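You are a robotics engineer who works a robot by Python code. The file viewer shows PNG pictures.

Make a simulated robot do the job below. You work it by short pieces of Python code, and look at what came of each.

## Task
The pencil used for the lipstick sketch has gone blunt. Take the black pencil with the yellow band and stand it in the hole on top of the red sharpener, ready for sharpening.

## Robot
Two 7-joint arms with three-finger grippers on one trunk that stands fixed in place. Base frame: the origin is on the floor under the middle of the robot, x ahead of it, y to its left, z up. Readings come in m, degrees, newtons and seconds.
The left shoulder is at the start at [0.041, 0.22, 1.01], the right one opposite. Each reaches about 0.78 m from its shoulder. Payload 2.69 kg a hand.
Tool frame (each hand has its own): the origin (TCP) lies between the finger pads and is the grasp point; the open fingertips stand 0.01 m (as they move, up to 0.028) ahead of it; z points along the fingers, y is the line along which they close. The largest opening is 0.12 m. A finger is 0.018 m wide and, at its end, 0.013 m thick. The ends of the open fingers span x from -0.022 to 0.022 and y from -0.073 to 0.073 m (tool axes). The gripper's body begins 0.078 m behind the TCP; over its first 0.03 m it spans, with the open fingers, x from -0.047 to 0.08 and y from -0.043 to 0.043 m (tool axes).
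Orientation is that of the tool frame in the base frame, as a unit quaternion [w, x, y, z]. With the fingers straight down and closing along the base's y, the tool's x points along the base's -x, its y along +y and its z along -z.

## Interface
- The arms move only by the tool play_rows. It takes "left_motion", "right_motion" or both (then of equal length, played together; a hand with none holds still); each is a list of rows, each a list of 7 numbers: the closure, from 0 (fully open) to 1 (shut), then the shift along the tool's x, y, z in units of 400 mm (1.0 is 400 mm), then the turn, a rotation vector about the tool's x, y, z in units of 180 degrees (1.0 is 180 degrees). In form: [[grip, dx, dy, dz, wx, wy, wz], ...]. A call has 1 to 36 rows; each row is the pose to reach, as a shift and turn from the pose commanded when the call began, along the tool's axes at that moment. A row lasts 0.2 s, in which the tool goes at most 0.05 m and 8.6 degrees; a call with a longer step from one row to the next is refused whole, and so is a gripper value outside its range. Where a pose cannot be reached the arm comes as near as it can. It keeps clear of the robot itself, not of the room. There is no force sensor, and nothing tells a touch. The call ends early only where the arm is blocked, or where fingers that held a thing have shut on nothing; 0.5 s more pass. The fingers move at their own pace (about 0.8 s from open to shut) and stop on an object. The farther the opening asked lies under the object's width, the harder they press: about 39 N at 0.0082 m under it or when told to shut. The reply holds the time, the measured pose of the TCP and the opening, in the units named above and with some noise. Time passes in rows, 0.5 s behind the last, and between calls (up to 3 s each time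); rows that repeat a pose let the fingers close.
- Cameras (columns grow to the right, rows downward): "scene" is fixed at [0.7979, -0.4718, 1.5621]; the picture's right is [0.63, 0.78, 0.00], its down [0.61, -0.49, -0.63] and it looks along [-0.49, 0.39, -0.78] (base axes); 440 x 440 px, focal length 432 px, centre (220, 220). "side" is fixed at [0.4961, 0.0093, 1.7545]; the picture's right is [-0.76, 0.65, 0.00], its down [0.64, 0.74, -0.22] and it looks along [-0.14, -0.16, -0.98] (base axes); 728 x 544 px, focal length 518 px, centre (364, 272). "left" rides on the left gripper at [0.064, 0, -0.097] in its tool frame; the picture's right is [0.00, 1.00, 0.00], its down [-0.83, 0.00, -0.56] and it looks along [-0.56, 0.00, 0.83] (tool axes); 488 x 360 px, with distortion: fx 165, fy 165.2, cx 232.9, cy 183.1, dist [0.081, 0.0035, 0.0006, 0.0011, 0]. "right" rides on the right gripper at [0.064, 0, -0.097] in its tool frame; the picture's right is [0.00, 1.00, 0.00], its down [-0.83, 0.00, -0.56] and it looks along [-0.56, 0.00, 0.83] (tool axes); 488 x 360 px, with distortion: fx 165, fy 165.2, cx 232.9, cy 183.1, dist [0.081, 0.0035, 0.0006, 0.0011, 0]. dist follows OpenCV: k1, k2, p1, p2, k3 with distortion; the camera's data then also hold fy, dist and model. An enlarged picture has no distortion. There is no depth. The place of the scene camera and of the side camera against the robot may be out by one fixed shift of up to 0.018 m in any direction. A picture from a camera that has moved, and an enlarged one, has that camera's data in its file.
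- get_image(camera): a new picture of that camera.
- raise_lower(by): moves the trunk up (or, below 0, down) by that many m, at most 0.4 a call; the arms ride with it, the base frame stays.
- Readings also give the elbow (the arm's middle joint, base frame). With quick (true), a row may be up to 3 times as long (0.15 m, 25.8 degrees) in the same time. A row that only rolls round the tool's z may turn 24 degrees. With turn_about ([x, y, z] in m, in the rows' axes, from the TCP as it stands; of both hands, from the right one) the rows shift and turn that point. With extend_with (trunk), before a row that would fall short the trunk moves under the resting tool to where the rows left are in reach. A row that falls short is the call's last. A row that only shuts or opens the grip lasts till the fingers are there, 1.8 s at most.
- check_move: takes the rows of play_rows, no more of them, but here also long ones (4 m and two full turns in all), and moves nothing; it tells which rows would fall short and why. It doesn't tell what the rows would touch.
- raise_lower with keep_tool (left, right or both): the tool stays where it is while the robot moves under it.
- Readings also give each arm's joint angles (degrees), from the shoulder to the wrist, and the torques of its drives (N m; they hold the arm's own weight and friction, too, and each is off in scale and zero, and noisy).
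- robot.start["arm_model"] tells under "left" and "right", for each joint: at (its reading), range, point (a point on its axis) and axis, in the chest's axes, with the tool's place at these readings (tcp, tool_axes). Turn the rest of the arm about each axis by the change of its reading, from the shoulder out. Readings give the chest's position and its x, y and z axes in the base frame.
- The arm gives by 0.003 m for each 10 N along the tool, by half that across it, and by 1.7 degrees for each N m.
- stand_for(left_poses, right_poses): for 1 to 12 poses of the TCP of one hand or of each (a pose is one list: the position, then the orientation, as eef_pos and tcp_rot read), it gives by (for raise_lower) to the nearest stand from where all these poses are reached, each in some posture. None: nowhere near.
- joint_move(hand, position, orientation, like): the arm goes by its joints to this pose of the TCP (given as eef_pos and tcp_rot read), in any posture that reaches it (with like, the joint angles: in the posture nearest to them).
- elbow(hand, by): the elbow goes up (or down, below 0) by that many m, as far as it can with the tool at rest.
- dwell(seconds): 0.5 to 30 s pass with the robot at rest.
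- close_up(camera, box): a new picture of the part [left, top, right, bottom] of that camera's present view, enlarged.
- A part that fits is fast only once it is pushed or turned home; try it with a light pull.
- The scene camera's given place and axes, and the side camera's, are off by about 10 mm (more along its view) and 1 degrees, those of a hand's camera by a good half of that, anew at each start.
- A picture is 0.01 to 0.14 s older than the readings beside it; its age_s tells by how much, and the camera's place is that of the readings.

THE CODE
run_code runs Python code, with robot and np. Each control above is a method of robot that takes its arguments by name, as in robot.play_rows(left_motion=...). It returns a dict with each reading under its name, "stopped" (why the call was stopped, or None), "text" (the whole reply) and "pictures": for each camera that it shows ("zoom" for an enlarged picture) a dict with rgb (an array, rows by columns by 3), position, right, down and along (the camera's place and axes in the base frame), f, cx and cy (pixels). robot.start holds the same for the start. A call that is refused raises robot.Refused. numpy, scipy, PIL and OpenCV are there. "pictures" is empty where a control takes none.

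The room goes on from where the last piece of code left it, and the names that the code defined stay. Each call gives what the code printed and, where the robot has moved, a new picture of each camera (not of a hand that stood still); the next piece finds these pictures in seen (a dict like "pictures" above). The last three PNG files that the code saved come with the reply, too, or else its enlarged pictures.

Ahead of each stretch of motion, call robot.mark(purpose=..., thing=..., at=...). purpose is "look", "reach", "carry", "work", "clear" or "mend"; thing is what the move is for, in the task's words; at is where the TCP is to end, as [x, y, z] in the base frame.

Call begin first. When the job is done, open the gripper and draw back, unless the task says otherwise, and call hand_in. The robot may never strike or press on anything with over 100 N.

Request:
begin()

```text
The code runs in /workdir/runs/start0.
time_s: 0.0
left_eef_pos: [0.3402, 0.0511, 1.0864]
left_tcp_rot: [0.001, 0.0, 1.0, 0.0]
left_width: 0.1204
left_joint angles: [169.6, 16.5, 71.0, 84.6, -35.9, -97.4, 62.1]
left_joint torques: [9.86, 1.06, 4.08, -4.63, 0.02, -0.06, -0.04]
left_elbow: [0.1997, 0.2781, 1.2456]
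right_eef_pos: [0.2717, -0.2103, 1.0745]
right_tcp_rot: [0.0, 0.001, 1.0, 0.0]
right_width: 0.1201
right_joint angles: [169.6, 50.4, 81.1, 110.5, -41.7, -109.7, 66.0]
right_joint torques: [7.48, -3.08, 4.15, -4.18, -0.06, 0.01, 0.06]
right_elbow: [0.1555, -0.4269, 1.1864]
trunk travel left (down, up): [-0.378, 0.06]
chest position: [0.0219, 0.0004, 1.0167]
chest axes: [[0.9292, -0.0002, -0.3695], [0.0002, 1.0, 0.0], [0.3695, -0.0001, 0.9292]]
at 0 s; pictures: scene, right, left, side
```

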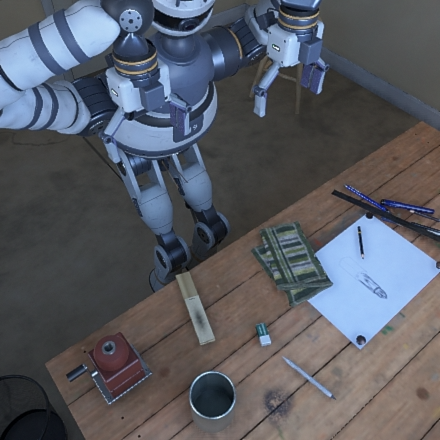

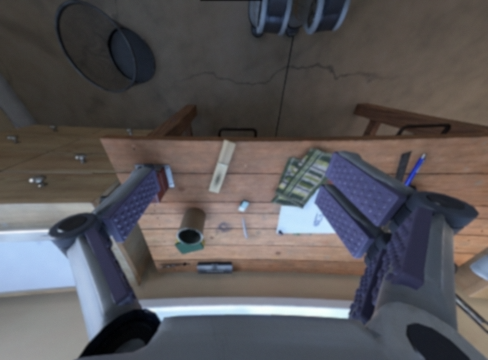

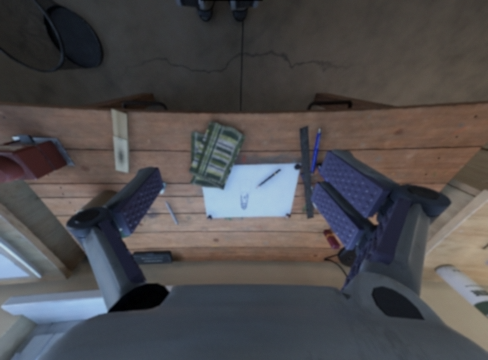

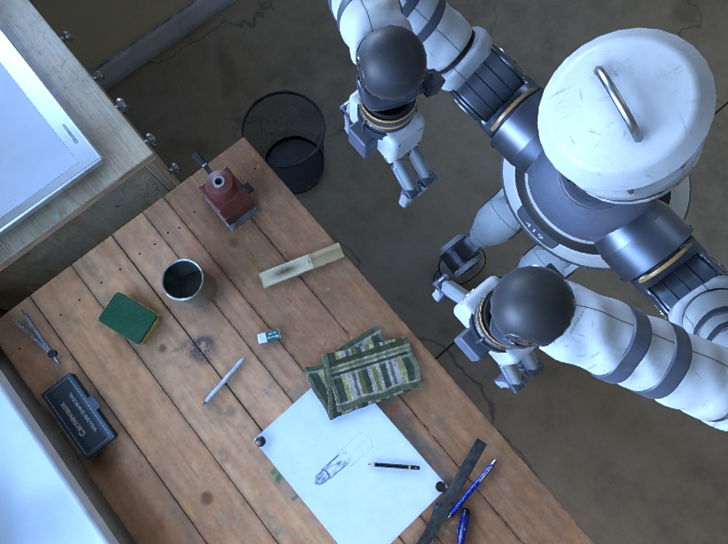

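```python
from PIL import Image
print(robot.start.keys())
print(robot.start['arm_model'])
for k,p in robot.start['pictures'].items():
    print(k,{a:b for a,b in p.items() if a!='rgb'})
Z={}
def zoom(cam,box,name):
    r=robot.close_up(camera=cam,box=box)
    p=r['pictures']['zoom']; Z[name]=p
    Image.fromarray(p['rgb']).save(name+'.png')
    print(name,p['rgb'].shape,{a:b for a,b in p.items() if a!='rgb'})
    return p
zoom('side',[345,425,445,505],'a')
zoom('side',[180,140,280,240],'b')
zoom('scene',[60,320,160,420],'c')
```

```text
dict_keys(['stopped', 'text', 'time_s', 'left_eef_pos', 'left_tcp_rot', 'left_width', 'left_joint angles', 'left_joint torques', 'left_elbow', 'right_eef_pos', 'right_tcp_rot', 'right_width', 'right_joint angles', 'right_joint torques', 'right_elbow', 'trunk travel left (down, up)', 'chest position', 'chest axes', 'pictures', 'arm_model'])
{'left': {'at': [169.6, 16.52, 70.98, 84.61, -35.9, -97.45, 62.09], 'range': [[-66.0, 170.0], [-23.0, 147.0], [-147.0, 147.0], [2.0, 144.0], [-164.0, 164.0], [-115.0, 115.0], [-172.0, 172.0]], 'point': [[0.02, 0.1542, 0.0], [0.02, 0.2202, 0.0], [0.0351, 0.2451, 0.0824], [0.0809, 0.2773, 0.2804], [0.1178, 0.2124, 0.3317], [0.1879, 0.0524, 0.3852], [0.2083, 0.0523, 0.3342]], 'axis': [[0.0, -1.0, 0.0], [-0.9836, 0.0, 0.1806], [-0.1731, -0.2843, -0.943], [0.9131, 0.3124, -0.2619], [-0.3837, 0.8757, -0.2931], [-0.8204, -0.4689, -0.3271], [-0.3706, 0.0005, 0.9288]], 'slides': [False, False, False, False, False, False, False], 'tcp': [0.2696, 0.0522, 0.1805], 'tool_axes': [[-0.9288, -0.001, -0.3706], [-0.0008, 1.0, -0.0009], [0.3706, -0.0005, -0.9288]]}, 'right': {'at': [169.6, 50.4, 81.09, 110.54, -41.68, -109.72, 66.01], 'range': [[-66.0, 170.0], [-23.0, 147.0], [-147.0, 147.0], [2.0, 144.0], [-164.0, 164.0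], [-115.0, 115.0], [-172.0, 172.0]], 'point': [[0.02, -0.1542, 0.0], [0.02, -0.2202, 0.0], [0.0301, -0.2875, 0.0548], [0.0617, -0.4268, 0.203], [0.0875, -0.367, 0.2659], [0.1297, -0.2098, 0.349], [0.1501, -0.2098, 0.2979]], 'axis': [[0.0, -1.0, 0.0], [0.9836, 0.0, -0.1806], [0.1151, -0.7706, 0.6269], [-0.9501, 0.0987, 0.2958], [0.231, 0.86, 0.455], [0.8489, -0.4066, 0.3376], [0.3695, 0.0, -0.9292]], 'slides': [False, False, False, False, False, False, False], 'tcp': [0.2112, -0.2098, 0.1442], 'tool_axes': [[-0.9292, 0.0001, -0.3695], [0.0001, 1.0, 0.0], [0.3695, 0.0, -0.9292]]}}
scene {'position': array([ 0.7979, -0.4718,  1.5621]), 'right': array([0.6284, 0.7779, 0.    ]), 'down': array([ 0.6057, -0.4893, -0.6275]), 'along': array([-0.4881,  0.3943, -0.7786]), 'f': 431.8, 'cx': 220.0, 'cy': 220.0, 'age_s': 0.123}
right {'position': array([ 0.2088, -0.2101,  1.1712]), 'right': array([-0.0063,  1.    , -0.    ]), 'down': array([0.8313, 0.0052, 0.5559]), 'along': array([ 0.5559,  0.0034, -0.8313]), 'f': 165.0, 'cx': 232.9, 'cy': 183.1, 'fy': 165.2, 'dist': array([0.081 , 0.0035, 0.0006, 0.0011, 0.    ]), 'model': 'radial', 'age_s': 0.032}
left {'position': array([0.2764, 0.0534, 1.1834]), 'right': array([ 0.004,  1.   , -0.002]), 'down': array([ 0.8306, -0.0022,  0.5569]), 'along': array([ 0.5569, -0.0038, -0.8306]), 'f': 165.0, 'cx': 232.9, 'cy': 183.1, 'fy': 165.2, 'dist': array([0.081 , 0.0035, 0.0006, 0.0011, 0.    ]), 'model': 'radial', 'age_s': 0.026}
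side {'position': array([0.4961, 0.0093, 1.7545]), 'right': array([-0.7582,  0.652 ,  0.    ]), 'down': array([ 0.6366,  0.7404, -0.2159]), 'along': array([-0.1407, -0.1637, -0.9764]), 'f': 517.5, 'cx': 364.0, 'cy': 272.0, 'age_s': 0.08}
a (544, 728, 3) {'position': array([0.4961, 0.0093, 1.7545]), 'right': array([-0.7582,  0.652 ,  0.    ]), 'down': array([ 0.6366,  0.7404, -0.2159]), 'along': array([-0.1407, -0.1637, -0.9764]), 'f': 3518.9, 'cx': 153.2, 'cy': -1040.4, 'age_s': 0.08}
b (544, 728, 3) {'position': array([0.4961, 0.0093, 1.7545]), 'right': array([-0.7582,  0.652 ,  0.    ]), 'down': array([ 0.6366,  0.7404, -0.2159]), 'along': array([-0.1407, -0.1637, -0.9764]), 'f': 2815.2, 'cx': 1093.0, 'cy': 718.1, 'age_s': 0.08}
c (440, 440, 3) {'position': array([ 0.7979, -0.4718,  1.5621]), 'right': array([0.6284, 0.7779, 0.    ]), 'down': array([ 0.6057, -0.4893, -0.6275]), 'along': array([-0.4881,  0.3943, -0.7786]), 'f': 1900.0, 'cx': 704.0, 'cy': -440.0, 'age_s': 0.123}
at 0 s; pictures: a.png, b.png, c.png
```

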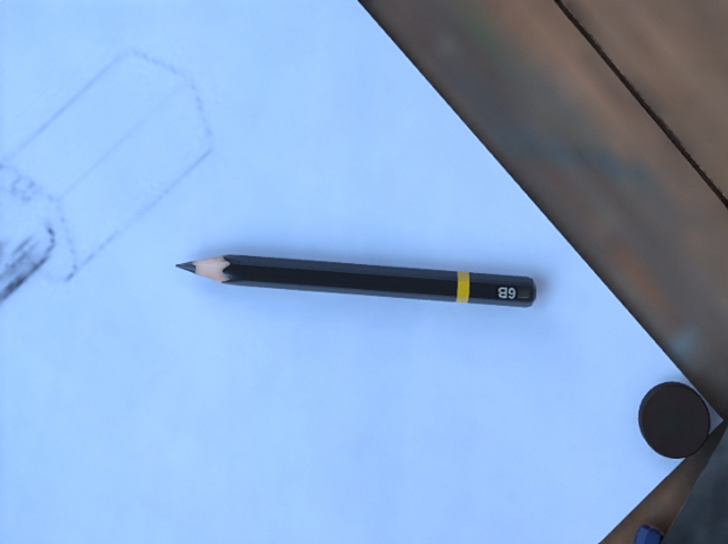

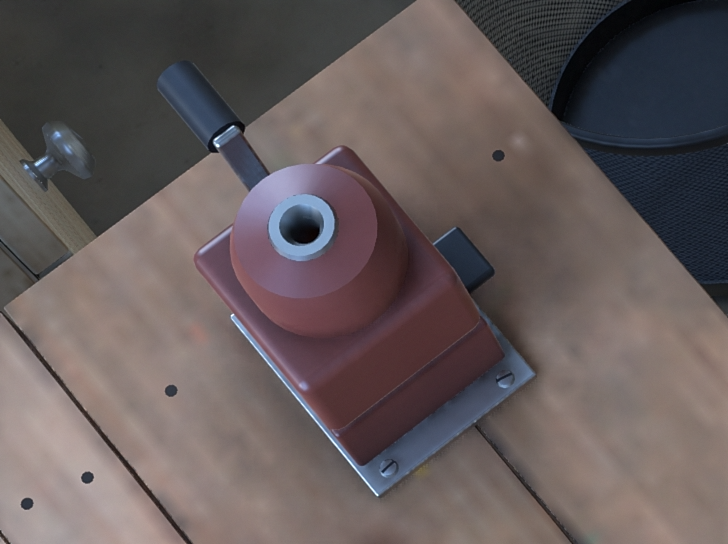

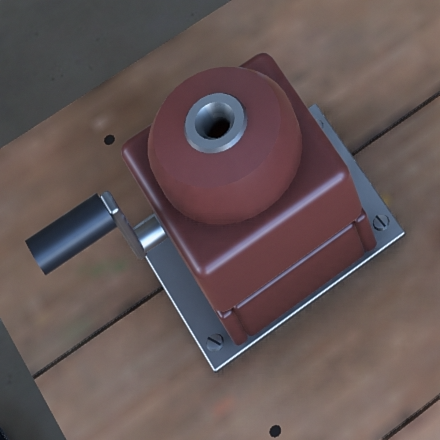

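```python
zoom('scene',[320,200,400,280],'d')
zoom('left',[235,150,315,210],'e')
zoom('right',[120,140,200,200],'f')
```

```text
d (440, 440, 3) {'position': array([ 0.7979, -0.4718,  1.5621]), 'right': array([0.6284, 0.7779, 0.    ]), 'down': array([ 0.6057, -0.4893, -0.6275]), 'along': array([-0.4881,  0.3943, -0.7786]), 'f': 2375.0, 'cx': -550.0, 'cy': 110.0, 'age_s': 0.123}
e (360, 488, 3) {'position': array([0.2764, 0.0534, 1.1834]), 'right': array([ 0.004,  1.   , -0.002]), 'down': array([ 0.8306, -0.0022,  0.5569]), 'along': array([ 0.5569, -0.0038, -0.8306]), 'f': 992.7, 'cx': -4.3, 'cy': 198.4, 'age_s': 0.026}
f (360, 488, 3) {'position': array([ 0.2088, -0.2101,  1.1712]), 'right': array([-0.0063,  1.    , -0.    ]), 'down': array([0.8313, 0.0052, 0.5559]), 'along': array([ 0.5559,  0.0034, -0.8313]), 'f': 996.4, 'cx': 671.9, 'cy': 258.0, 'age_s': 0.032}
at 0 s; pictures: d.png, e.png, f.png
```

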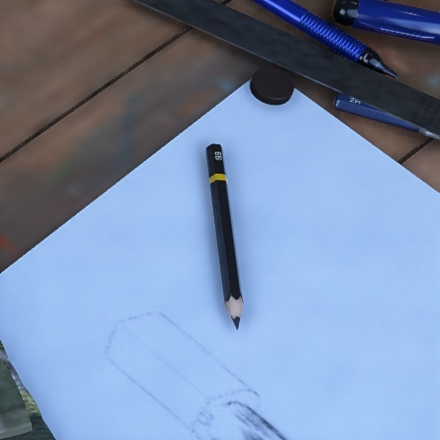

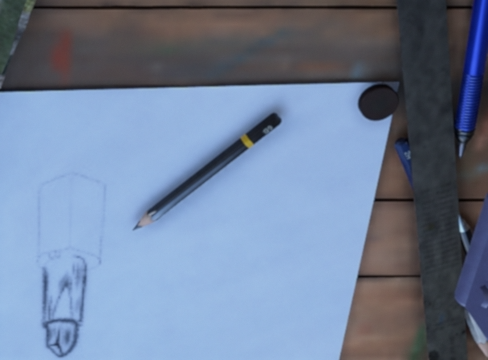

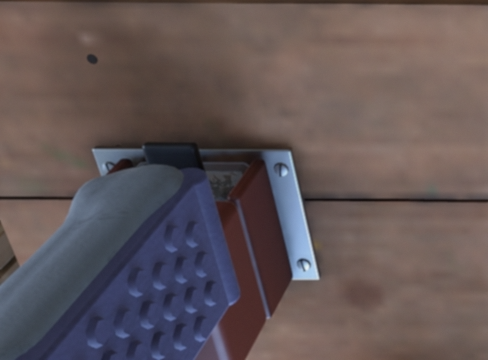

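```python
def ray(p,u,v):
    d=p['along']+p['right']*(u-p['cx'])/p['f']+p['down']*(v-p['cy'])/p.get('fy',p['f'])
    return np.array(p['position']),d/np.linalg.norm(d)
def tri(obs):
    A=np.zeros((3,3));b=np.zeros(3);rs=[]
    for n,u,v in obs:
        o,d=ray(Z[n],u,v);M=np.eye(3)-np.outer(d,d);A+=M;b+=M@o;rs.append((o,M))
    x=np.linalg.solve(A,b)
    return x.round(4),[round(float(np.linalg.norm(M@(x-o))),4) for o,M in rs]
def onz(n,u,v,z):
    o,d=ray(Z[n],u,v);return o+d*(z-o[2])/d[2]
np.set_printoptions(precision=4,suppress=True)
import itertools
F={'tip':[('a',176,266),('d',237.5,330),('e',133,230)],
'butt':[('a',535,292),('d',213,146),('e',278,117)],
'magnet':[('a',674,420),('d',272,84),('e',378,102)],
'hole':[('b',302,226),('c',215,122)],
'screw1':[('b',505,379),('c',380,222),('f',281,170)],
}
for k,o in F.items():
    print(k,tri(o))
    if len(o)>2:
        for c in itertools.combinations(o,2): print('   ',[x[0] for x in c],tri(c))
print(tri([('b',388,467),('c',380,222),('f',304,264)]))
print(tri([('b',388,467),('c',380,222)]))
print(tri([('b',505,379),('f',281,170)]))
```

```text
tip (array([0.5825, 0.12  , 0.7525]), [0.0013, 0.004, 0.0051])
    ['a', 'd'] (array([0.5815, 0.1186, 0.7491]), [0.0011, 0.0011])
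    ['a', 'e'] (array([0.5814, 0.1208, 0.7587]), [0.0028, 0.0028])
    ['d', 'e'] (array([0.5828, 0.1209, 0.7519]), [0.0045, 0.0045])
butt (array([0.5139, 0.1871, 0.7527]), [0.0008, 0.004, 0.0046])
    ['a', 'd'] (array([0.5124, 0.1871, 0.7474]), [0.0011, 0.0011])
    ['a', 'e'] (array([0.5126, 0.1869, 0.7611]), [0.0017, 0.0017])
    ['d', 'e'] (array([0.5143, 0.1874, 0.7524]), [0.0043, 0.0043])
magnet (array([0.507 , 0.2356, 0.7513]), [0.0004, 0.0037, 0.004])
    ['a', 'd'] (array([0.5058, 0.2357, 0.7466]), [0.0011, 0.0011])
    ['a', 'e'] (array([0.5061, 0.2351, 0.7583]), [0.0015, 0.0015])
    ['d', 'e'] (array([0.5072, 0.2359, 0.751 ]), [0.0038, 0.0038])
hole (array([ 0.4604, -0.4372,  0.8729]), [0.0012, 0.0012])
screw1 (array([ 0.453 , -0.4045,  0.7226]), [0.0222, 0.0224, 0.0041])
    ['b', 'c'] (array([ 0.4493, -0.4048,  0.7092]), [0.0219, 0.0219])
    ['b', 'f'] (array([ 0.4347, -0.3941,  0.762 ]), [0.0027, 0.0027])
    ['c', 'f'] (array([ 0.4654, -0.4031,  0.7135]), [0.0104, 0.0104])
(array([ 0.4889, -0.3967,  0.7588]), [0.0027, 0.0017, 0.0043])
(array([ 0.4885, -0.3987,  0.7601]), [0.0004, 0.0004])
(array([ 0.4347, -0.3941,  0.762 ]), [0.0027, 0.0027])
at 0 s; pictures: none, as the robot has not moved
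```

```python
from scipy.spatial.transform import Rotation as R, Slerp
def q(M):
    x,y,z,w=R.from_matrix(M).as_quat(); return [w,x,y,z]
def Mq(qq):
    w,x,y,z=qq; return R.from_quat([x,y,z,w]).as_matrix()
def frame(x,z):
    z=np.array(z,float);z/=np.linalg.norm(z);x=np.array(x,float);x-=z*(x@z);x/=np.linalg.norm(x)
    return np.c_[x,np.cross(z,x),z]
tip=np.array([0.5825,0.120,0.755]);butt=np.array([0.5139,0.187,0.755])
d=(tip-butt)/np.linalg.norm(tip-butt)
G=butt+0.024*d
MG=frame(-d,[0,0,-1])
pg=[float(v) for v in list(G)+q(MG)]
def show(r): print({k:v for k,v in r.items() if k not in('pictures',)})
show(robot.stand_for(left_poses=[pg]))
show(robot.stand_for(right_poses=[pg]))
H=np.array([0.4604,-0.4372,0.875])
for yaw in [-80,-70,-60,-50,-40,-20,0]:
    M=frame([0,0,1],[np.cos(np.radians(yaw)),np.sin(np.radians(yaw)),0])
    ps=[[float(v) for v in list(H+[0,0,h])+q(M)] for h in (0.035,0.1)]
    print(yaw,'L',robot.stand_for(left_poses=ps)['text'],'| R',robot.stand_for(right_poses=ps)['text'])
zoom('side',[198,162,238,202],'g')
zoom('scene',[89,328,129,368],'h')
```

```text
{'stopped': None, 'text': 'by: -0.1', 'by': -0.1}
{'stopped': None, 'text': 'by: None', 'by': None}
-80 L by: None | R by: 0.0
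-70 L by: None | R by: 0.0
-60 L by: None | R by: 0.0
-50 L by: None | R by: 0.0
-40 L by: None | R by: 0.0
-20 L by: None | R by: 0.0
0 L by: None | R by: 0.0
g (544, 728, 3) {'position': array([0.4961, 0.0093, 1.7545]), 'right': array([-0.7582,  0.652 ,  0.    ]), 'down': array([ 0.6366,  0.7404, -0.2159]), 'along': array([-0.1407, -0.1637, -0.9764]), 'f': 7037.9, 'cx': 2349.6, 'cy': 1496.0, 'age_s': 0.08}
h (440, 440, 3) {'position': array([ 0.7979, -0.4718,  1.5621]), 'right': array([0.6284, 0.7779, 0.    ]), 'down': array([ 0.6057, -0.4893, -0.6275]), 'along': array([-0.4881,  0.3943, -0.7786]), 'f': 4750.0, 'cx': 1441.0, 'cy': -1188.0, 'age_s': 0.123}
at 0 s; pictures: scene, side, g.png, h.png
```

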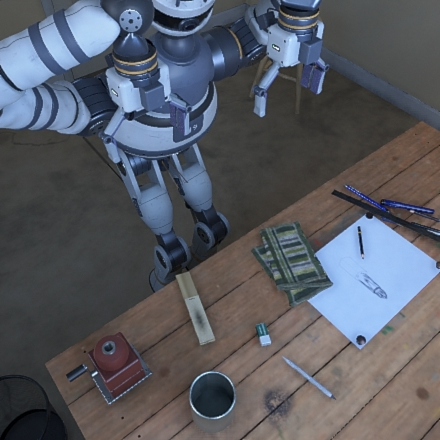

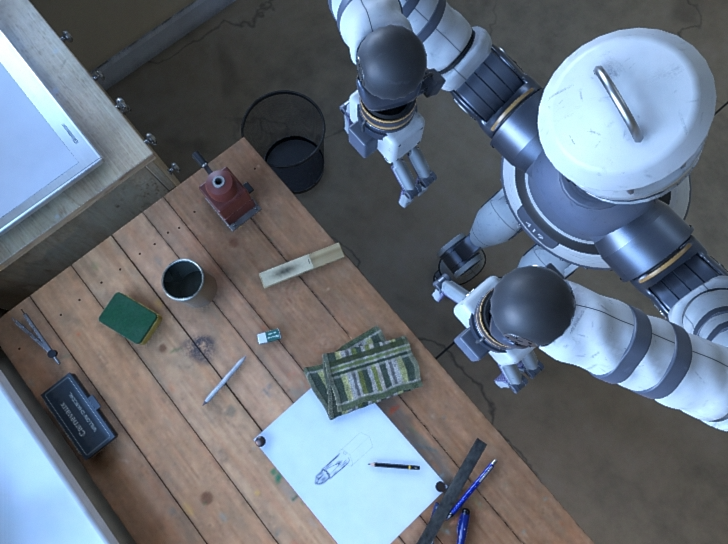

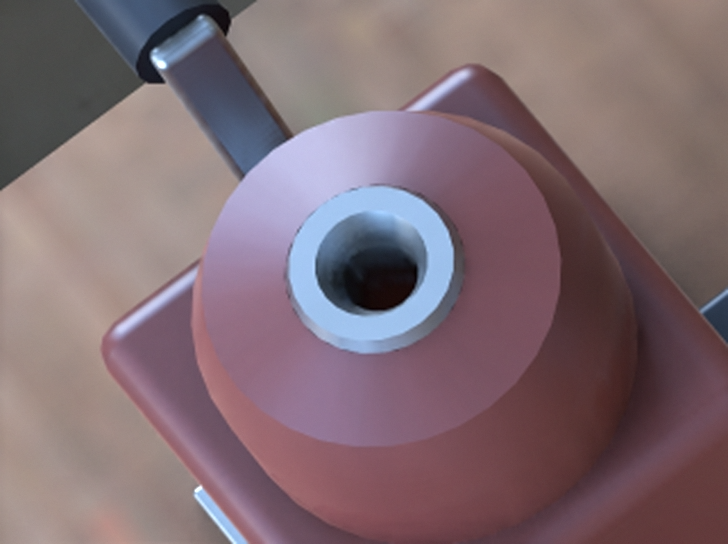

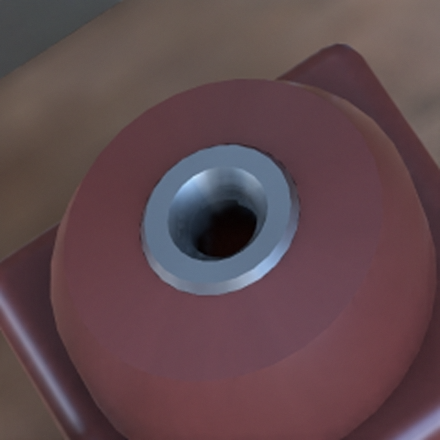

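```python
zoom('left',[70,140,200,260],'lt')
zoom('left',[290,130,450,270],'lf')
zoom('scene',[235,10,345,120],'lh')
```

```text
lt (360, 488, 3) {'position': array([0.2764, 0.0534, 1.1834]), 'right': array([ 0.004,  1.   , -0.002]), 'down': array([ 0.8306, -0.0022,  0.5569]), 'along': array([ 0.5569, -0.0038, -0.8306]), 'f': 502.9, 'cx': 525.3, 'cy': 130.2, 'age_s': 0.026}
lf (360, 488, 3) {'position': array([0.2764, 0.0534, 1.1834]), 'right': array([ 0.004,  1.   , -0.002]), 'down': array([ 0.8306, -0.0022,  0.5569]), 'along': array([ 0.5569, -0.0038, -0.8306]), 'f': 435.7, 'cx': -84.4, 'cy': 137.6, 'age_s': 0.026}
lh (440, 440, 3) {'position': array([ 0.7979, -0.4718,  1.5621]), 'right': array([0.6284, 0.7779, 0.    ]), 'down': array([ 0.6057, -0.4893, -0.6275]), 'along': array([-0.4881,  0.3943, -0.7786]), 'f': 1727.3, 'cx': -60.0, 'cy': 840.0, 'age_s': 0.123}
at 0 s; pictures: lt.png, lf.png, lh.png
```

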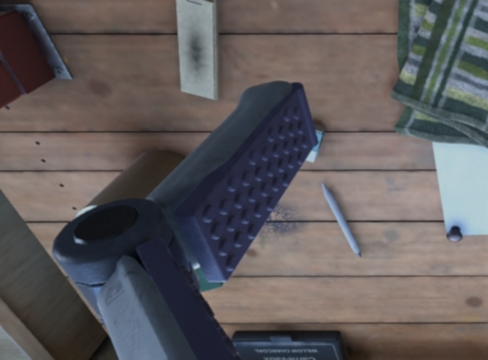

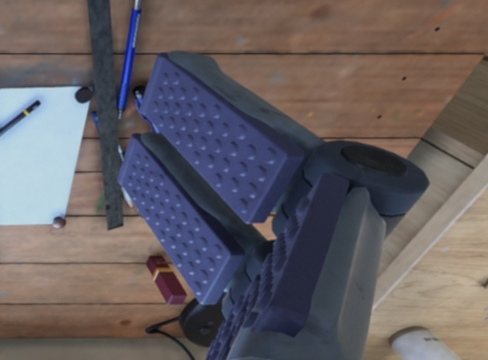

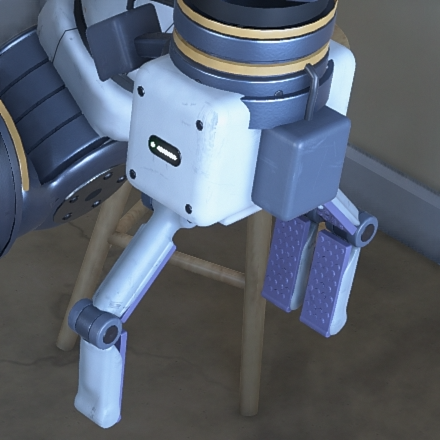

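```python
S=robot.start
def pose(r,h): return np.array(r[h+'_eef_pos']),Mq(r[h+'_tcp_rot'])
pL,ML=pose(S,'left');pR,MR=pose(S,'right')
def ony(n,u,v,y,p,M):
    o,dd=ray(Z[n],u,v);o=M.T@(o-p);dd=M.T@dd
    return o+dd*(y-o[1])/dd[1]
print('cam in tool L',ML.T@(Z['lt']['position']-pL),ML.T@Z['lt']['along'],ML.T@Z['lt']['right'])
print('cam in tool R',MR.T@(Z['f']['position']-pR),MR.T@Z['f']['along'],MR.T@Z['f']['right'])
for u,v in[(302,84),(317,142),(197,216),(226,281)]: print(ony('lt',u,v,-.0602,pL,ML))
for u,v in[(160,55),(139,109),(133,137),(118,180),(288,156),(247,224),(233,255),(203,304)]: print(ony('lf',u,v,.0602,pL,ML))
def rows_to(p0,M0,plist):
    out=[]
    for g,p,M in plist:
        out.append([float(g)]+[float(v) for v in M0.T@(np.array(p)-p0)/0.4]+[float(v) for v in R.from_matrix(M0.T@M).as_rotvec()/np.pi])
    return out
G=tip-0.033*d; G[2]=0.78
print(robot.check_move(left_motion=rows_to(pL,ML,[(0.6,G+[0,0,0.1],MG),(0.6,G,MG)]))['text'])
print(robot.stand_for(left_poses=[[float(v) for v in list(G)+q(MG)]])['text'])
```

```text
cam in tool L [ 0.0636  0.0023 -0.0971] [-0.5552 -0.0038  0.8317] [-0.004  1.     0.002]
cam in tool R [ 0.0629  0.0001 -0.0967] [-0.5559  0.0045  0.8313] [0.0083 1.     0.    ]
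[-0.003  -0.0602  0.026 ]
[-0.0221 -0.0602  0.0251]
[-0.0025 -0.0602 -0.0271]
[-0.02   -0.0602 -0.0279]
[0.0221 0.0602 0.0003]
[0.0064 0.0602 0.0017]
[-0.0014  0.0602  0.0003]
[-0.0166  0.0602  0.0008]
[ 0.0232  0.0602 -0.042 ]
[ 0.0082  0.0602 -0.0418]
[ 0.0011  0.0602 -0.0425]
[-0.0138  0.0602 -0.0422]
every row is in reach
by: -0.1
at 0 s; pictures: scene, side
```

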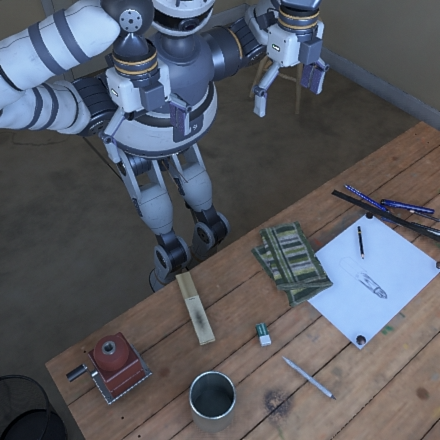

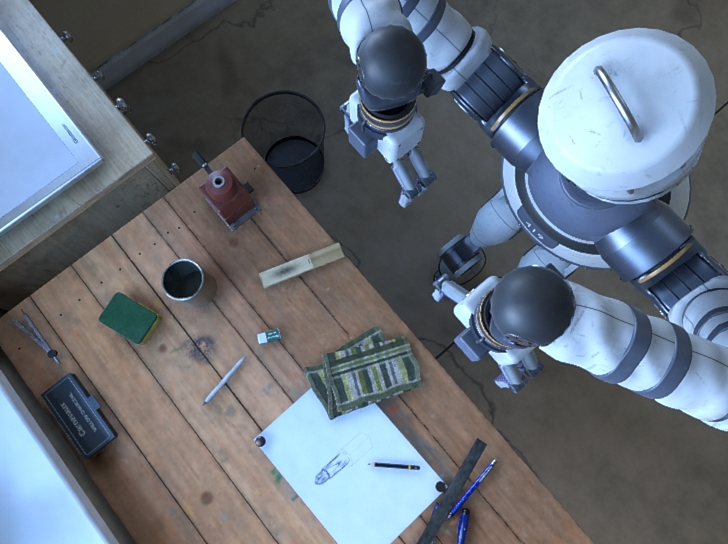

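```python
def zoom(cam,box,name,up=1,save=True):
    r=robot.close_up(camera=cam,box=[float(b) for b in box])
    p=r['pictures']['zoom']; Z[name]=p
    if save:
        im=Image.fromarray(p['rgb'])
        if up!=1: im=im.resize((im.width*up,im.height*up),Image.LANCZOS)
        im.save(name+'.png')
    return p
zoom('left',[85,160,190,240],'lt2',2)
zoom('left',[305,142,410,222],'lf2',2)
zoom('left',[290,175,395,255],'lf3',2)
for n in ['lt2','lf2','lf3']: print({a:b for a,b in Z[n].items() if a!='rgb'})
```

```text
{'position': array([0.2764, 0.0534, 1.1834]), 'right': array([ 0.004,  1.   , -0.002]), 'down': array([ 0.8306, -0.0022,  0.5569]), 'along': array([ 0.5569, -0.0038, -0.8306]), 'f': 751.3, 'cx': 658.5, 'cy': 104.4, 'age_s': 0.026}
{'position': array([0.2764, 0.0534, 1.1834]), 'right': array([ 0.004,  1.   , -0.002]), 'down': array([ 0.8306, -0.0022,  0.5569]), 'along': array([ 0.5569, -0.0038, -0.8306]), 'f': 757.8, 'cx': -292.7, 'cy': 184.8, 'age_s': 0.026}
{'position': array([0.2764, 0.0534, 1.1834]), 'right': array([ 0.004,  1.   , -0.002]), 'down': array([ 0.8306, -0.0022,  0.5569]), 'along': array([ 0.5569, -0.0038, -0.8306]), 'f': 760.7, 'cx': -232.4, 'cy': 36.9, 'age_s': 0.026}
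at 0 s; pictures: lt2.png, lf2.png, lf3.png
```

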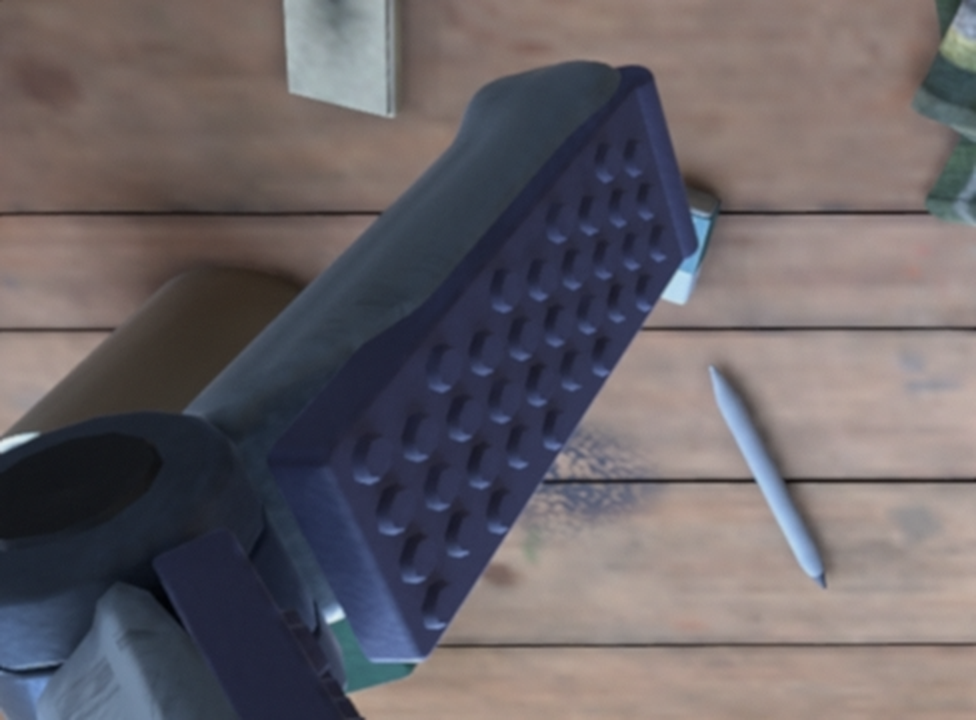

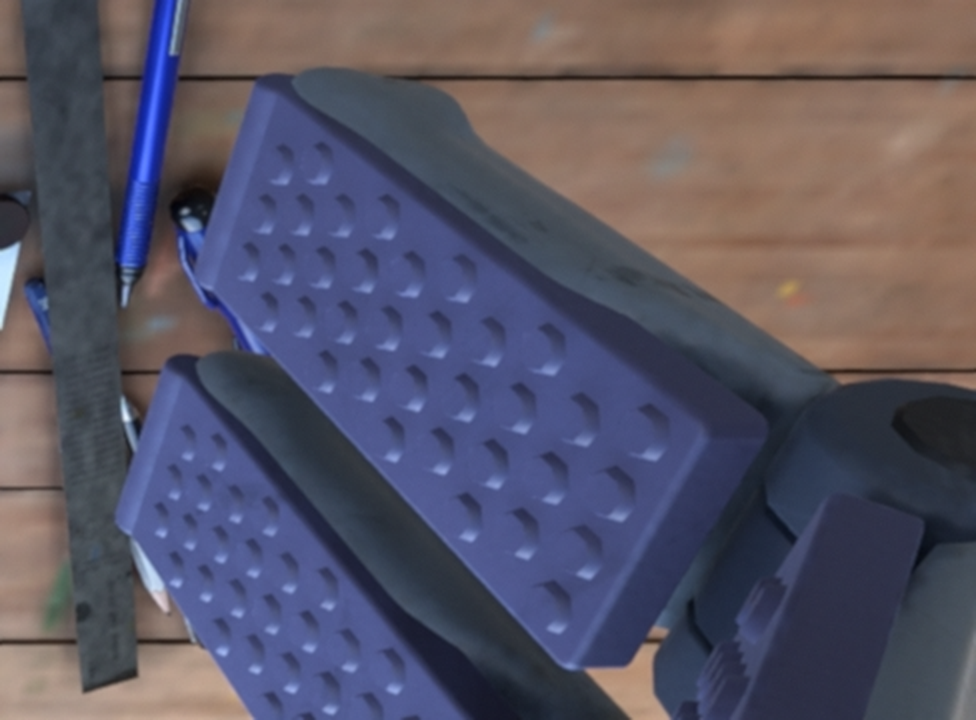

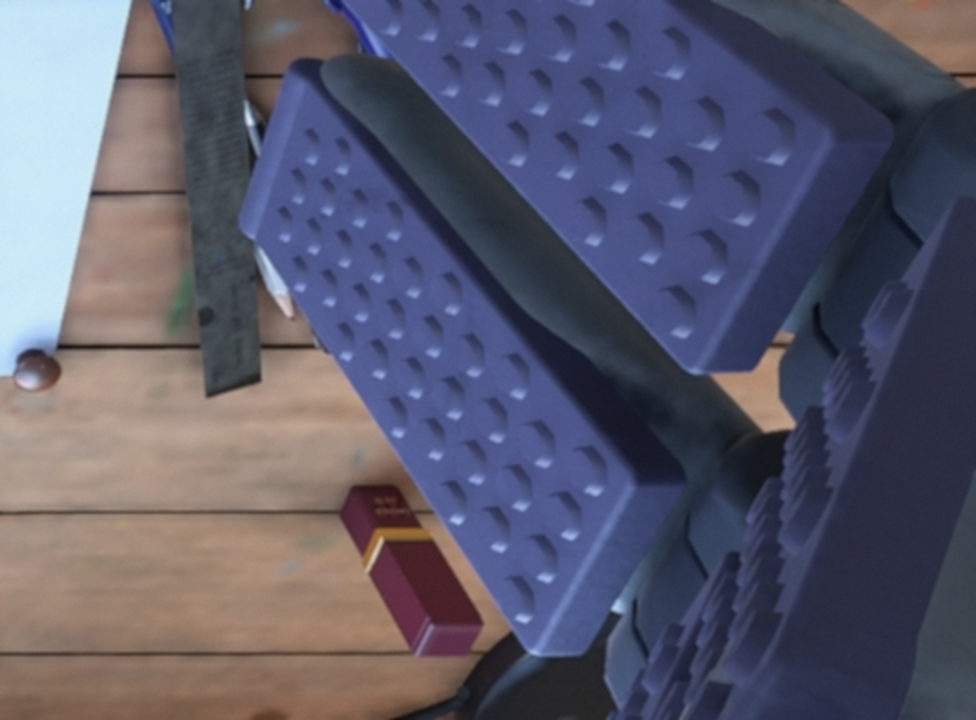

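```python
zoom('right',[78,160,188,245],'rt2',2)
zoom('right',[315,145,425,230],'rf2',2)
zoom('right',[295,180,400,262],'rf3',2)
for n in ['rt2','rf2','rf3']: print({a:b for a,b in Z[n].items() if a!='rgb'})
```

```text
{'position': array([ 0.2088, -0.2101,  1.1712]), 'right': array([-0.0063,  1.    , -0.    ]), 'down': array([0.8313, 0.0052, 0.5559]), 'along': array([ 0.5559,  0.0034, -0.8313]), 'f': 709.0, 'cx': 651.6, 'cy': 98.5, 'age_s': 0.032}
{'position': array([ 0.2088, -0.2101,  1.1712]), 'right': array([-0.0063,  1.    , -0.    ]), 'down': array([0.8313, 0.0052, 0.5559]), 'along': array([ 0.5559,  0.0034, -0.8313]), 'f': 716.7, 'cx': -309.1, 'cy': 161.5, 'age_s': 0.032}
{'position': array([ 0.2088, -0.2101,  1.1712]), 'right': array([-0.0063,  1.    , -0.    ]), 'down': array([0.8313, 0.0052, 0.5559]), 'along': array([ 0.5559,  0.0034, -0.8313]), 'f': 745.6, 'cx': -242.6, 'cy': 13.8, 'age_s': 0.032}
at 0 s; pictures: rt2.png, rf2.png, rf3.png
```

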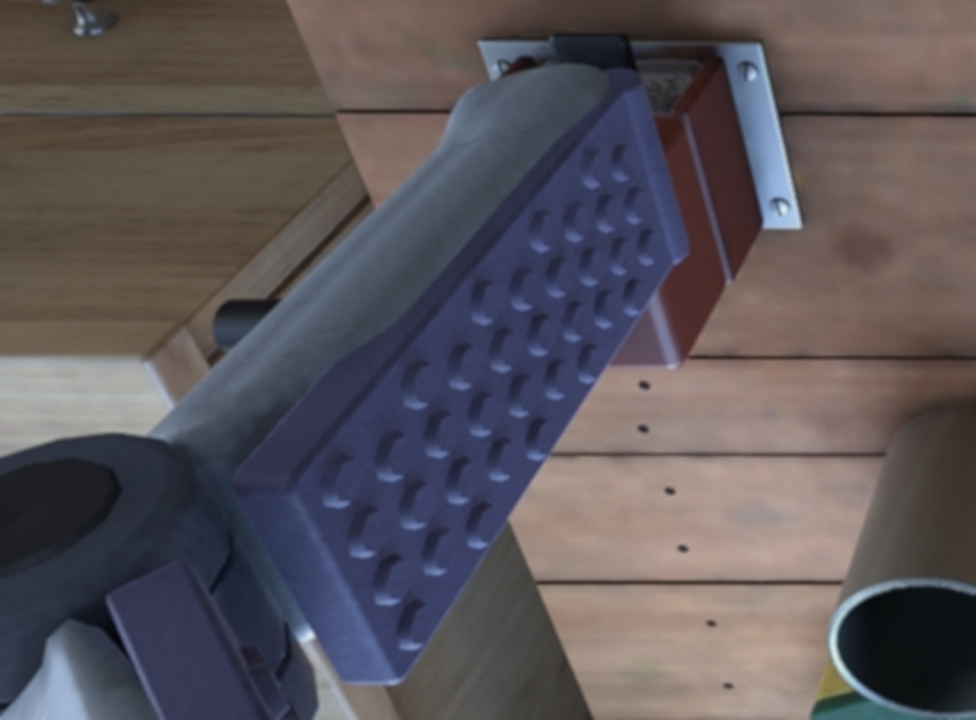

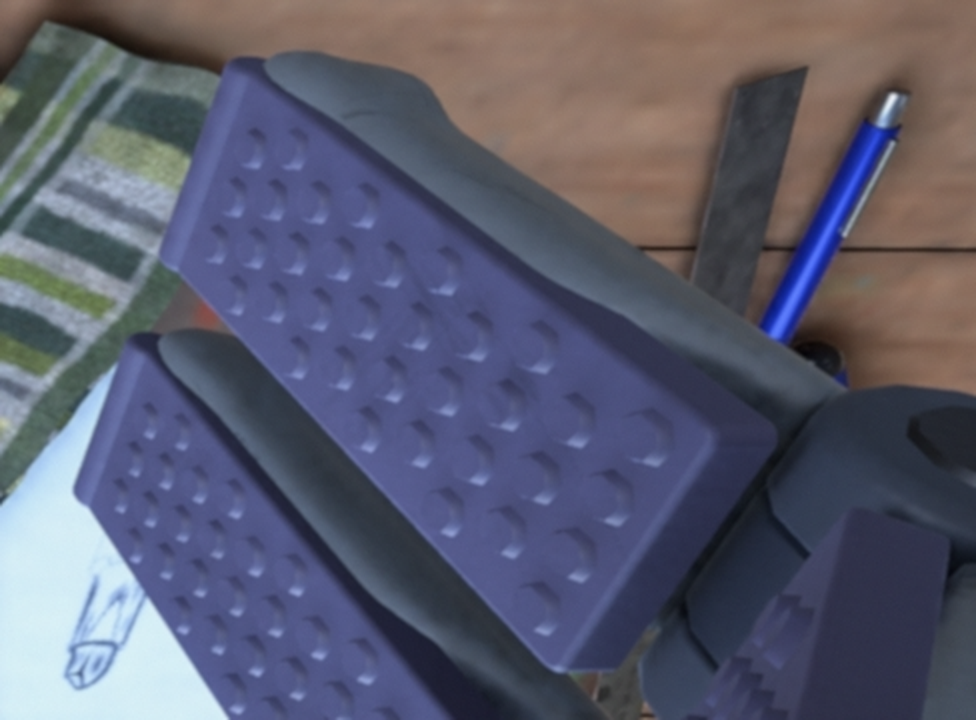

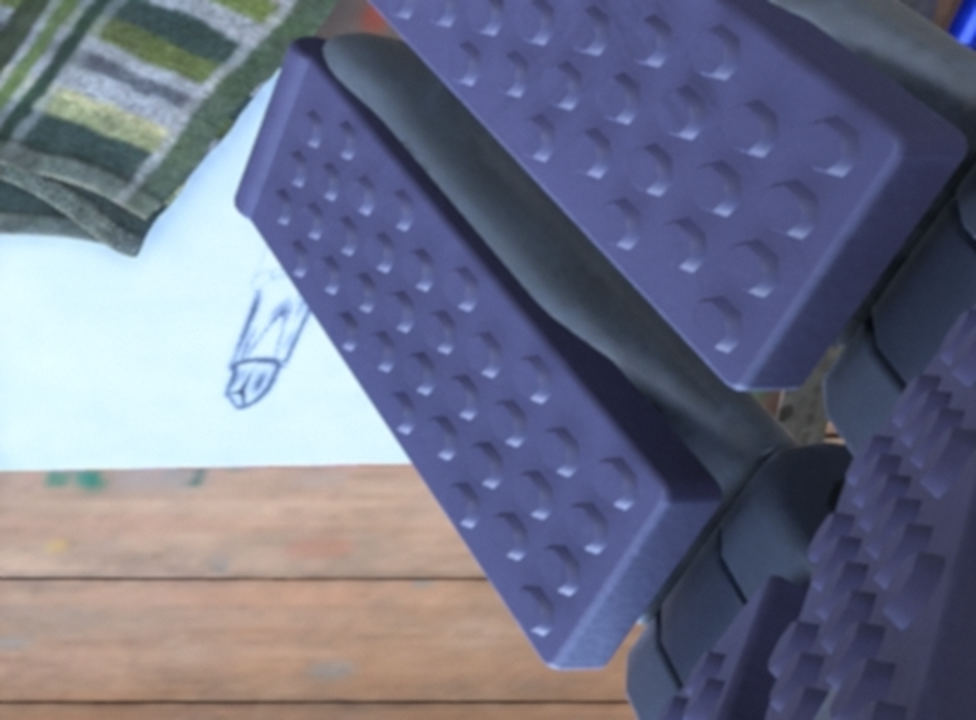

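```python
from scipy.optimize import least_squares
c0=np.array([0.064,0,-0.097]); a_=np.array([-0.5556,0,0.8315]);a_/=np.linalg.norm(a_)
C0=np.c_[[0,1,0],np.cross(a_,[0,1,0]),a_]
print(C0)
padobs={'left':[('lt2',0,-1,[(651,72),(697,250),(328,466),(424,659)]),('lf2',1,1,[(258,80),(195,283),(706,436),(572,668)]),('lf3',-1,1,[(291,63),(239,228),(637,484),(533,655)])],
'right':[('rt2',0,-1,[(638,73),(689,253),(294,491),(398,684)]),('rf2',1,1,[(227,62),(160,261),(714,436),(562,671)]),('rf3',-1,1,[(293,42),(236,208),(668,498),(555,668)])]}
def proj(p,o,C,X):
    v=C.T@(np.array(X)-o); return np.array([p['cx']+p['f']*v[0]/v[2],p['cy']+p['f']*v[1]/v[2]])
def padres(cal,geo):
    w1,w2,xc,zr,dy=geo;res=[]
    for h in('left','right'):
        o=c0+cal[h][:3];C=R.from_rotvec(cal[h][3:]).as_matrix()@C0
        for n,k,s,uv in padobs[h]:
            P=[[k*xc+w1,s*0.06,0.0097],[k*xc-w1,s*0.06,0.0097],[k*xc+w2,s*(0.06+dy),zr],[k*xc-w2,s*(0.06+dy),zr]]
            for X,u in zip(P,uv): res+=list(proj(Z[n],o,C,X)-np.array(u)/2)
    return res
def f(x):
    return padres({'left':x[:6],'right':x[6:12]},x[12:])+list(x[[0,1,2,6,7,8]]/0.006)+list(x[[3,4,5,9,10,11]]/0.012)
s=least_squares(f,np.r_[np.zeros(12),0.009,0.009,0.013,-0.037,0.0007],x_scale=0.001)
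print(s.x[:3],np.degrees(s.x[3:6]),s.x[6:9],np.degrees(s.x[9:12]),s.x[12:]);print(np.round(s.fun,1))
print(np.sqrt(np.diag(np.linalg.inv(s.jac.T@s.jac))))
cal={'left':s.x[:6].copy(),'right':s.x[6:12].copy(),'scene':np.zeros(6),'side':np.zeros(6)};geo=s.x[12:].copy()
```

```text
[[ 0.     -0.8315 -0.5556]
 [ 1.      0.      0.    ]
 [ 0.     -0.5556  0.8315]]
[ 0.0029 -0.0061 -0.0032] [-0.3723  0.6522 -0.1142] [ 0.0015 -0.0069  0.0037] [-0.4706  0.2619 -0.5806] [ 0.009   0.0083  0.0129 -0.0366  0.0015]
[-0.2 -0.9  1.1  0.1  0.1 -0.8 -0.4  1.6  0.7 -0.2 -0.6 -0.7 -0.1 -0.3
 -0.2  0.5  0.4  0.7 -0.1 -0.3 -1.5 -0.1  1.3  0.1  0.4  1.4 -0.1  0.2
 -0.2 -0.7 -0.5  0.   1.6 -0.4 -0.8 -0.2 -0.3  1.3 -0.5 -1.1  0.4  0.3
 -0.7 -0.5  0.3 -0.3  0.4  0.   0.5 -1.  -0.5  0.2 -1.1  0.6 -0.5  0.9
 -0.2 -0.7  0.4 -0.8]
[0.0003 0.0004 0.0002 0.002  0.0027 0.0019 0.0003 0.0004 0.0002 0.002
 0.0026 0.002  0.0001 0.     0.     0.0001 0.0001]
at 0 s; pictures: none, as the robot has not moved
```

```python
cur=S
for n,c in dict(a='side',b='side',g='side',c='scene',d='scene',h='scene',lh='scene',e='left',lt='left',lf='left',lt2='left',lf2='left',lf3='left',f='right',rt2='right',rf2='right',rf3='right').items():
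    Z[n]['cam']=c
    if c in('left','right'): Z[n]['tool']=pose(S,c)
def zoom(cam,box,name,up=1,save=True):
    r=robot.close_up(camera=cam,box=[float(b) for b in box])
    p=r['pictures']['zoom']; p['cam']=cam; Z[name]=p
    if cam in('left','right'): p['tool']=pose(cur,cam)
    p['tools']={h:pose(cur,h) for h in('left','right')}
    if save:
        im=Image.fromarray(p['rgb'])
        if up!=1: im=im.resize((im.width*up,im.height*up),Image.LANCZOS)
        im.save(name+'.png')
    return p
zoom('side',[185,340,305,460],'s1')
zoom('scene',[270,310,380,420],'s2',2)
zoom('side',[385,150,455,220],'s3')
```

```text
at 0 s; pictures: s1.png, s2.png, s3.png
```

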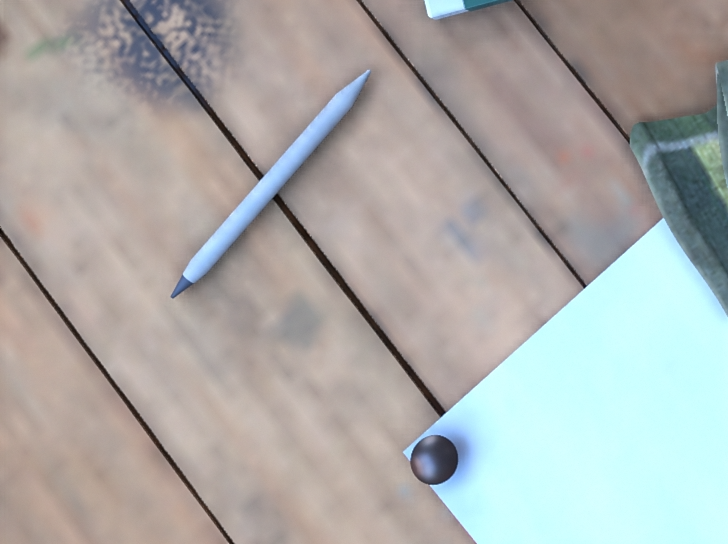

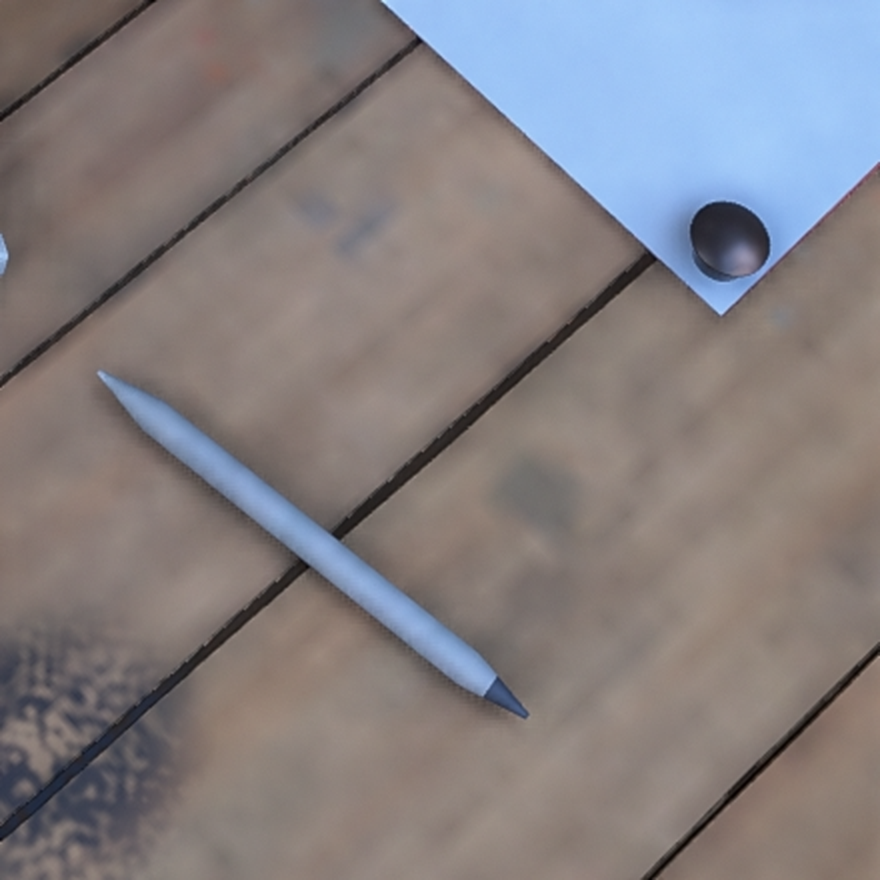

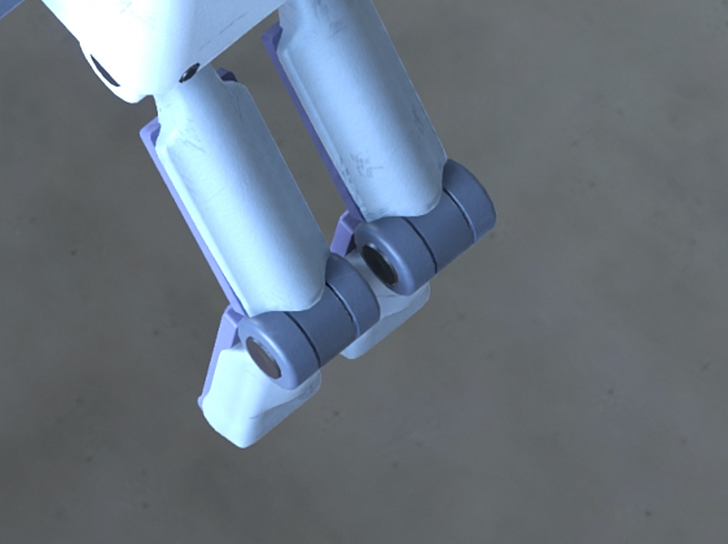

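```python
def campose(p,cal):
    c=p['cam'];k=cal[c]
    if c in('left','right'):
        t,M=p['tool']; return t+M@(c0+k[:3]),M@R.from_rotvec(k[3:]).as_matrix()@C0
    C=R.from_matrix(np.c_[p['right'],p['down'],p['along']]).as_matrix()
    return p['position']+k[:3],R.from_rotvec(k[3:]).as_matrix()@C
def ray(p,u,v):
    o,C=campose(p,cal);dd=C@np.array([(u-p['cx'])/p['f'],(v-p['cy'])/p['f'],1]);return o,dd/np.linalg.norm(dd)
F={'tip':[('a',176,266),('d',237.5,330),('e',133,230)],
'band':[('a',463,287),('d',218,179),('e',247.5,141.5)],
'magnet':[('a',674,421),('d',272,82),('e',379,103.5)],
'hole':[('g',371,261),('h',217,214)],
'screw1':[('b',505,378),('f',281,171)],
'screw2':[('b',388,466),('c',380,222),('f',304,265)],
'pc1':[('b',536,375),('f',291,151)],
'pc2':[('b',379,496),('c',405,233),('f',319,280)],
'st1':[('s1',370,70),('s2',49.5,186.5),('lt2',356,183)],
'st2':[('s1',172,297),('s2',264,358),('lt2',412.5,293.5)],
'rk':[('s3',262,357)],
}
del F['rk']
cams=['left','right','scene','side']
def BA(F,extra=None):
    global cal,geo,P3
    names=list(F)
    x0=np.r_[np.concatenate([cal[c] for c in cams]),geo,np.concatenate([tri(F[n])[0] for n in names])]
    def f(x,verbose=False):
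        k={c:x[6*i:6*i+6] for i,c in enumerate(cams)}
        res=padres(k,x[24:29])
        for c in cams:
            s_=(0.006,0.01) if c in('left','right') else (0.012,0.017)
            res+=list(k[c][:3]/s_[0])+list(k[c][3:]/s_[1])
        cp={}
        PP={n:x[29+3*i:32+3*i] for i,n in enumerate(names)}
        for n in names:
            out=[]
            for z,u,v in F[n]:
                p=Z[z]
                if z not in cp: cp[z]=campose(p,k)
                o,C=cp[z]
                e=(proj(p,o,C,PP[n])-[u,v])/p['f']*np.linalg.norm(PP[n]-o)
                res+=list(e/(0.0008 if p['cam'] in('left','right') else 0.0004));out.append((z,np.round(e*1000,1).tolist()))
            if verbose: print(n,PP[n],out)
        if extra: res+=extra(k,PP)
        return res
    s=least_squares(f,x0,x_scale=0.001)
    f(s.x,True)
    cal={c:s.x[6*i:6*i+6].copy() for i,c in enumerate(cams)};geo=s.x[24:29].copy()
    P3={n:s.x[29+3*i:32+3*i].copy() for i,n in enumerate(names)}
    sd=np.sqrt(np.diag(np.linalg.inv(s.jac.T@s.jac)))
    for c in cams: print(c,cal[c][:3],np.degrees(cal[c][3:]))
    print({n:np.round(sd[29+3*i:32+3*i]*1000,1).tolist() for i,n in enumerate(names) if n in('tip','hole')})
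BA(F)
tip=P3['tip'];d=tip-P3['band'];d[2]=0;d/=np.linalg.norm(d);print(d,np.linalg.norm(onz('a',534,292,tip[2])-tip))
MG=frame(-d,[0,0,-1]);G=tip-0.031*d+[0,0,0.024]
def hor(yaw): return frame([0,0,1],[np.cos(np.radians(yaw)),np.sin(np.radians(yaw)),0])
for yaw in(-60,-90):
  for X in ([0.45,-0.05,0.93],[0.5,-0.05,0.95],[0.5,-0.1,0.95]):
    print(yaw,X,robot.check_move(left_motion=rows_to(pL,ML,[(0.6,G+[0,0,0.08],MG),(0.6,G,MG),(0.6,G+[0,0,0.08],MG),(0.6,np.array(X)-0.024*hor(yaw)[:,2],hor(yaw))]))['text'])
    print('   R',robot.check_move(right_motion=rows_to(pR,MR,[(0.6,np.array(X)+[0,0,.045]-0.09*hor(-yaw)[:,2],hor(-yaw)),(0.6,np.array(X)+[0,0,.045]-0.015*hor(-yaw)[:,2],hor(-yaw)),(0.6,H+[0,0,0.11],hor(0)),(0.6,H+[0,0,0.035],hor(0))]))['text'])
```

```text
tip [0.5815 0.1228 0.7464] [('a', [-0.2, 0.1]), ('d', [-0.1, -0.1]), ('e', [0.2, -0.3])]
band [0.5258 0.1769 0.7477] [('a', [-0.1, -0.0]), ('d', [0.0, -0.0]), ('e', [0.3, -0.2])]
magnet [0.5051 0.2394 0.7468] [('a', [0.2, -0.1]), ('d', [0.1, 0.1]), ('e', [-0.3, 0.3])]
hole [ 0.461  -0.4375  0.8644] [('g', [0.0, -0.0]), ('h', [0.0, 0.0])]
screw1 [ 0.4351 -0.3977  0.7481] [('b', [-0.0, -0.1]), ('f', [0.3, -0.1])]
screw2 [ 0.4892 -0.3981  0.7488] [('b', [0.3, 0.1]), ('c', [0.0, 0.1]), ('f', [-0.6, 0.5])]
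pc1 [ 0.4254 -0.3918  0.7463] [('b', [-0.0, -0.0]), ('f', [0.1, -0.0])]
pc2 [ 0.499  -0.392   0.7469] [('b', [-0.1, -0.0]), ('c', [-0.0, -0.0]), ('f', [0.3, -0.2])]
st1 [ 0.6297 -0.1776  0.7476] [('s1', [-0.1, 0.0]), ('s2', [-0.0, -0.1]), ('lt2', [0.1, -0.3])]
st2 [ 0.7486 -0.1569  0.7475] [('s1', [0.1, 0.0]), ('s2', [-0.0, 0.0]), ('lt2', [-0.2, 0.2])]
left [ 0.003  -0.006  -0.0032] [-0.3476  0.6497 -0.0875]
right [ 0.0015 -0.0068  0.0037] [-0.4465  0.2066 -0.5578]
scene [ 0.0013 -0.005   0.0014] [ 0.3847 -0.2587  0.2038]
side [ 0.0023 -0.0027 -0.0034] [0.3447 0.1639 0.2733]
{'tip': [3.6, 1.7, 4.9], 'hole': [2.3, 2.6, 3.7]}
[ 0.7167 -0.6974  0.    ] 0.09706491484198415
-60 [0.45, -0.05, 0.93] every row is in reach
   R every row is in reach
-60 [0.5, -0.05, 0.95] every row is in reach
   R every row is in reach
-60 [0.5, -0.1, 0.95] every row is in reach
   R right hand would fall short: row 3 (row 3: the arm can't take that pose from this posture; short by 0.203 m and 45.0 degrees; another posture of the arm reaches the last pose; with extend_with the robot looks for a place from which the rows are in reach)
-90 [0.45, -0.05, 0.93] left hand would fall short: row 4 (row 4: the arm is stretched; short by 0.172 m and 119.0 degrees; another posture of the arm reaches the last pose; with extend_with the robot looks for a place from which the rows are in reach)
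   R every row is in reach
-90 [0.5, -0.05, 0.95] left hand would fall short: row 4 (row 4: the arm is stretched; short by 0.175 m and 128.0 degrees; another posture of the arm reaches the last pose; with extend_with the robot looks for a place from which the rows are in reach)
   R every row is in reach
-90 [0.5, -0.1, 0.95] left hand would fall short: row 4 (row 4: the arm is stretched; short by 0.212 m and 128.0 degrees; another posture of the arm reaches the last pose; with extend_with the robot looks for a place from which the rows are in reach)
   R every row is in reach
at 0 s; pictures: scene, side
```

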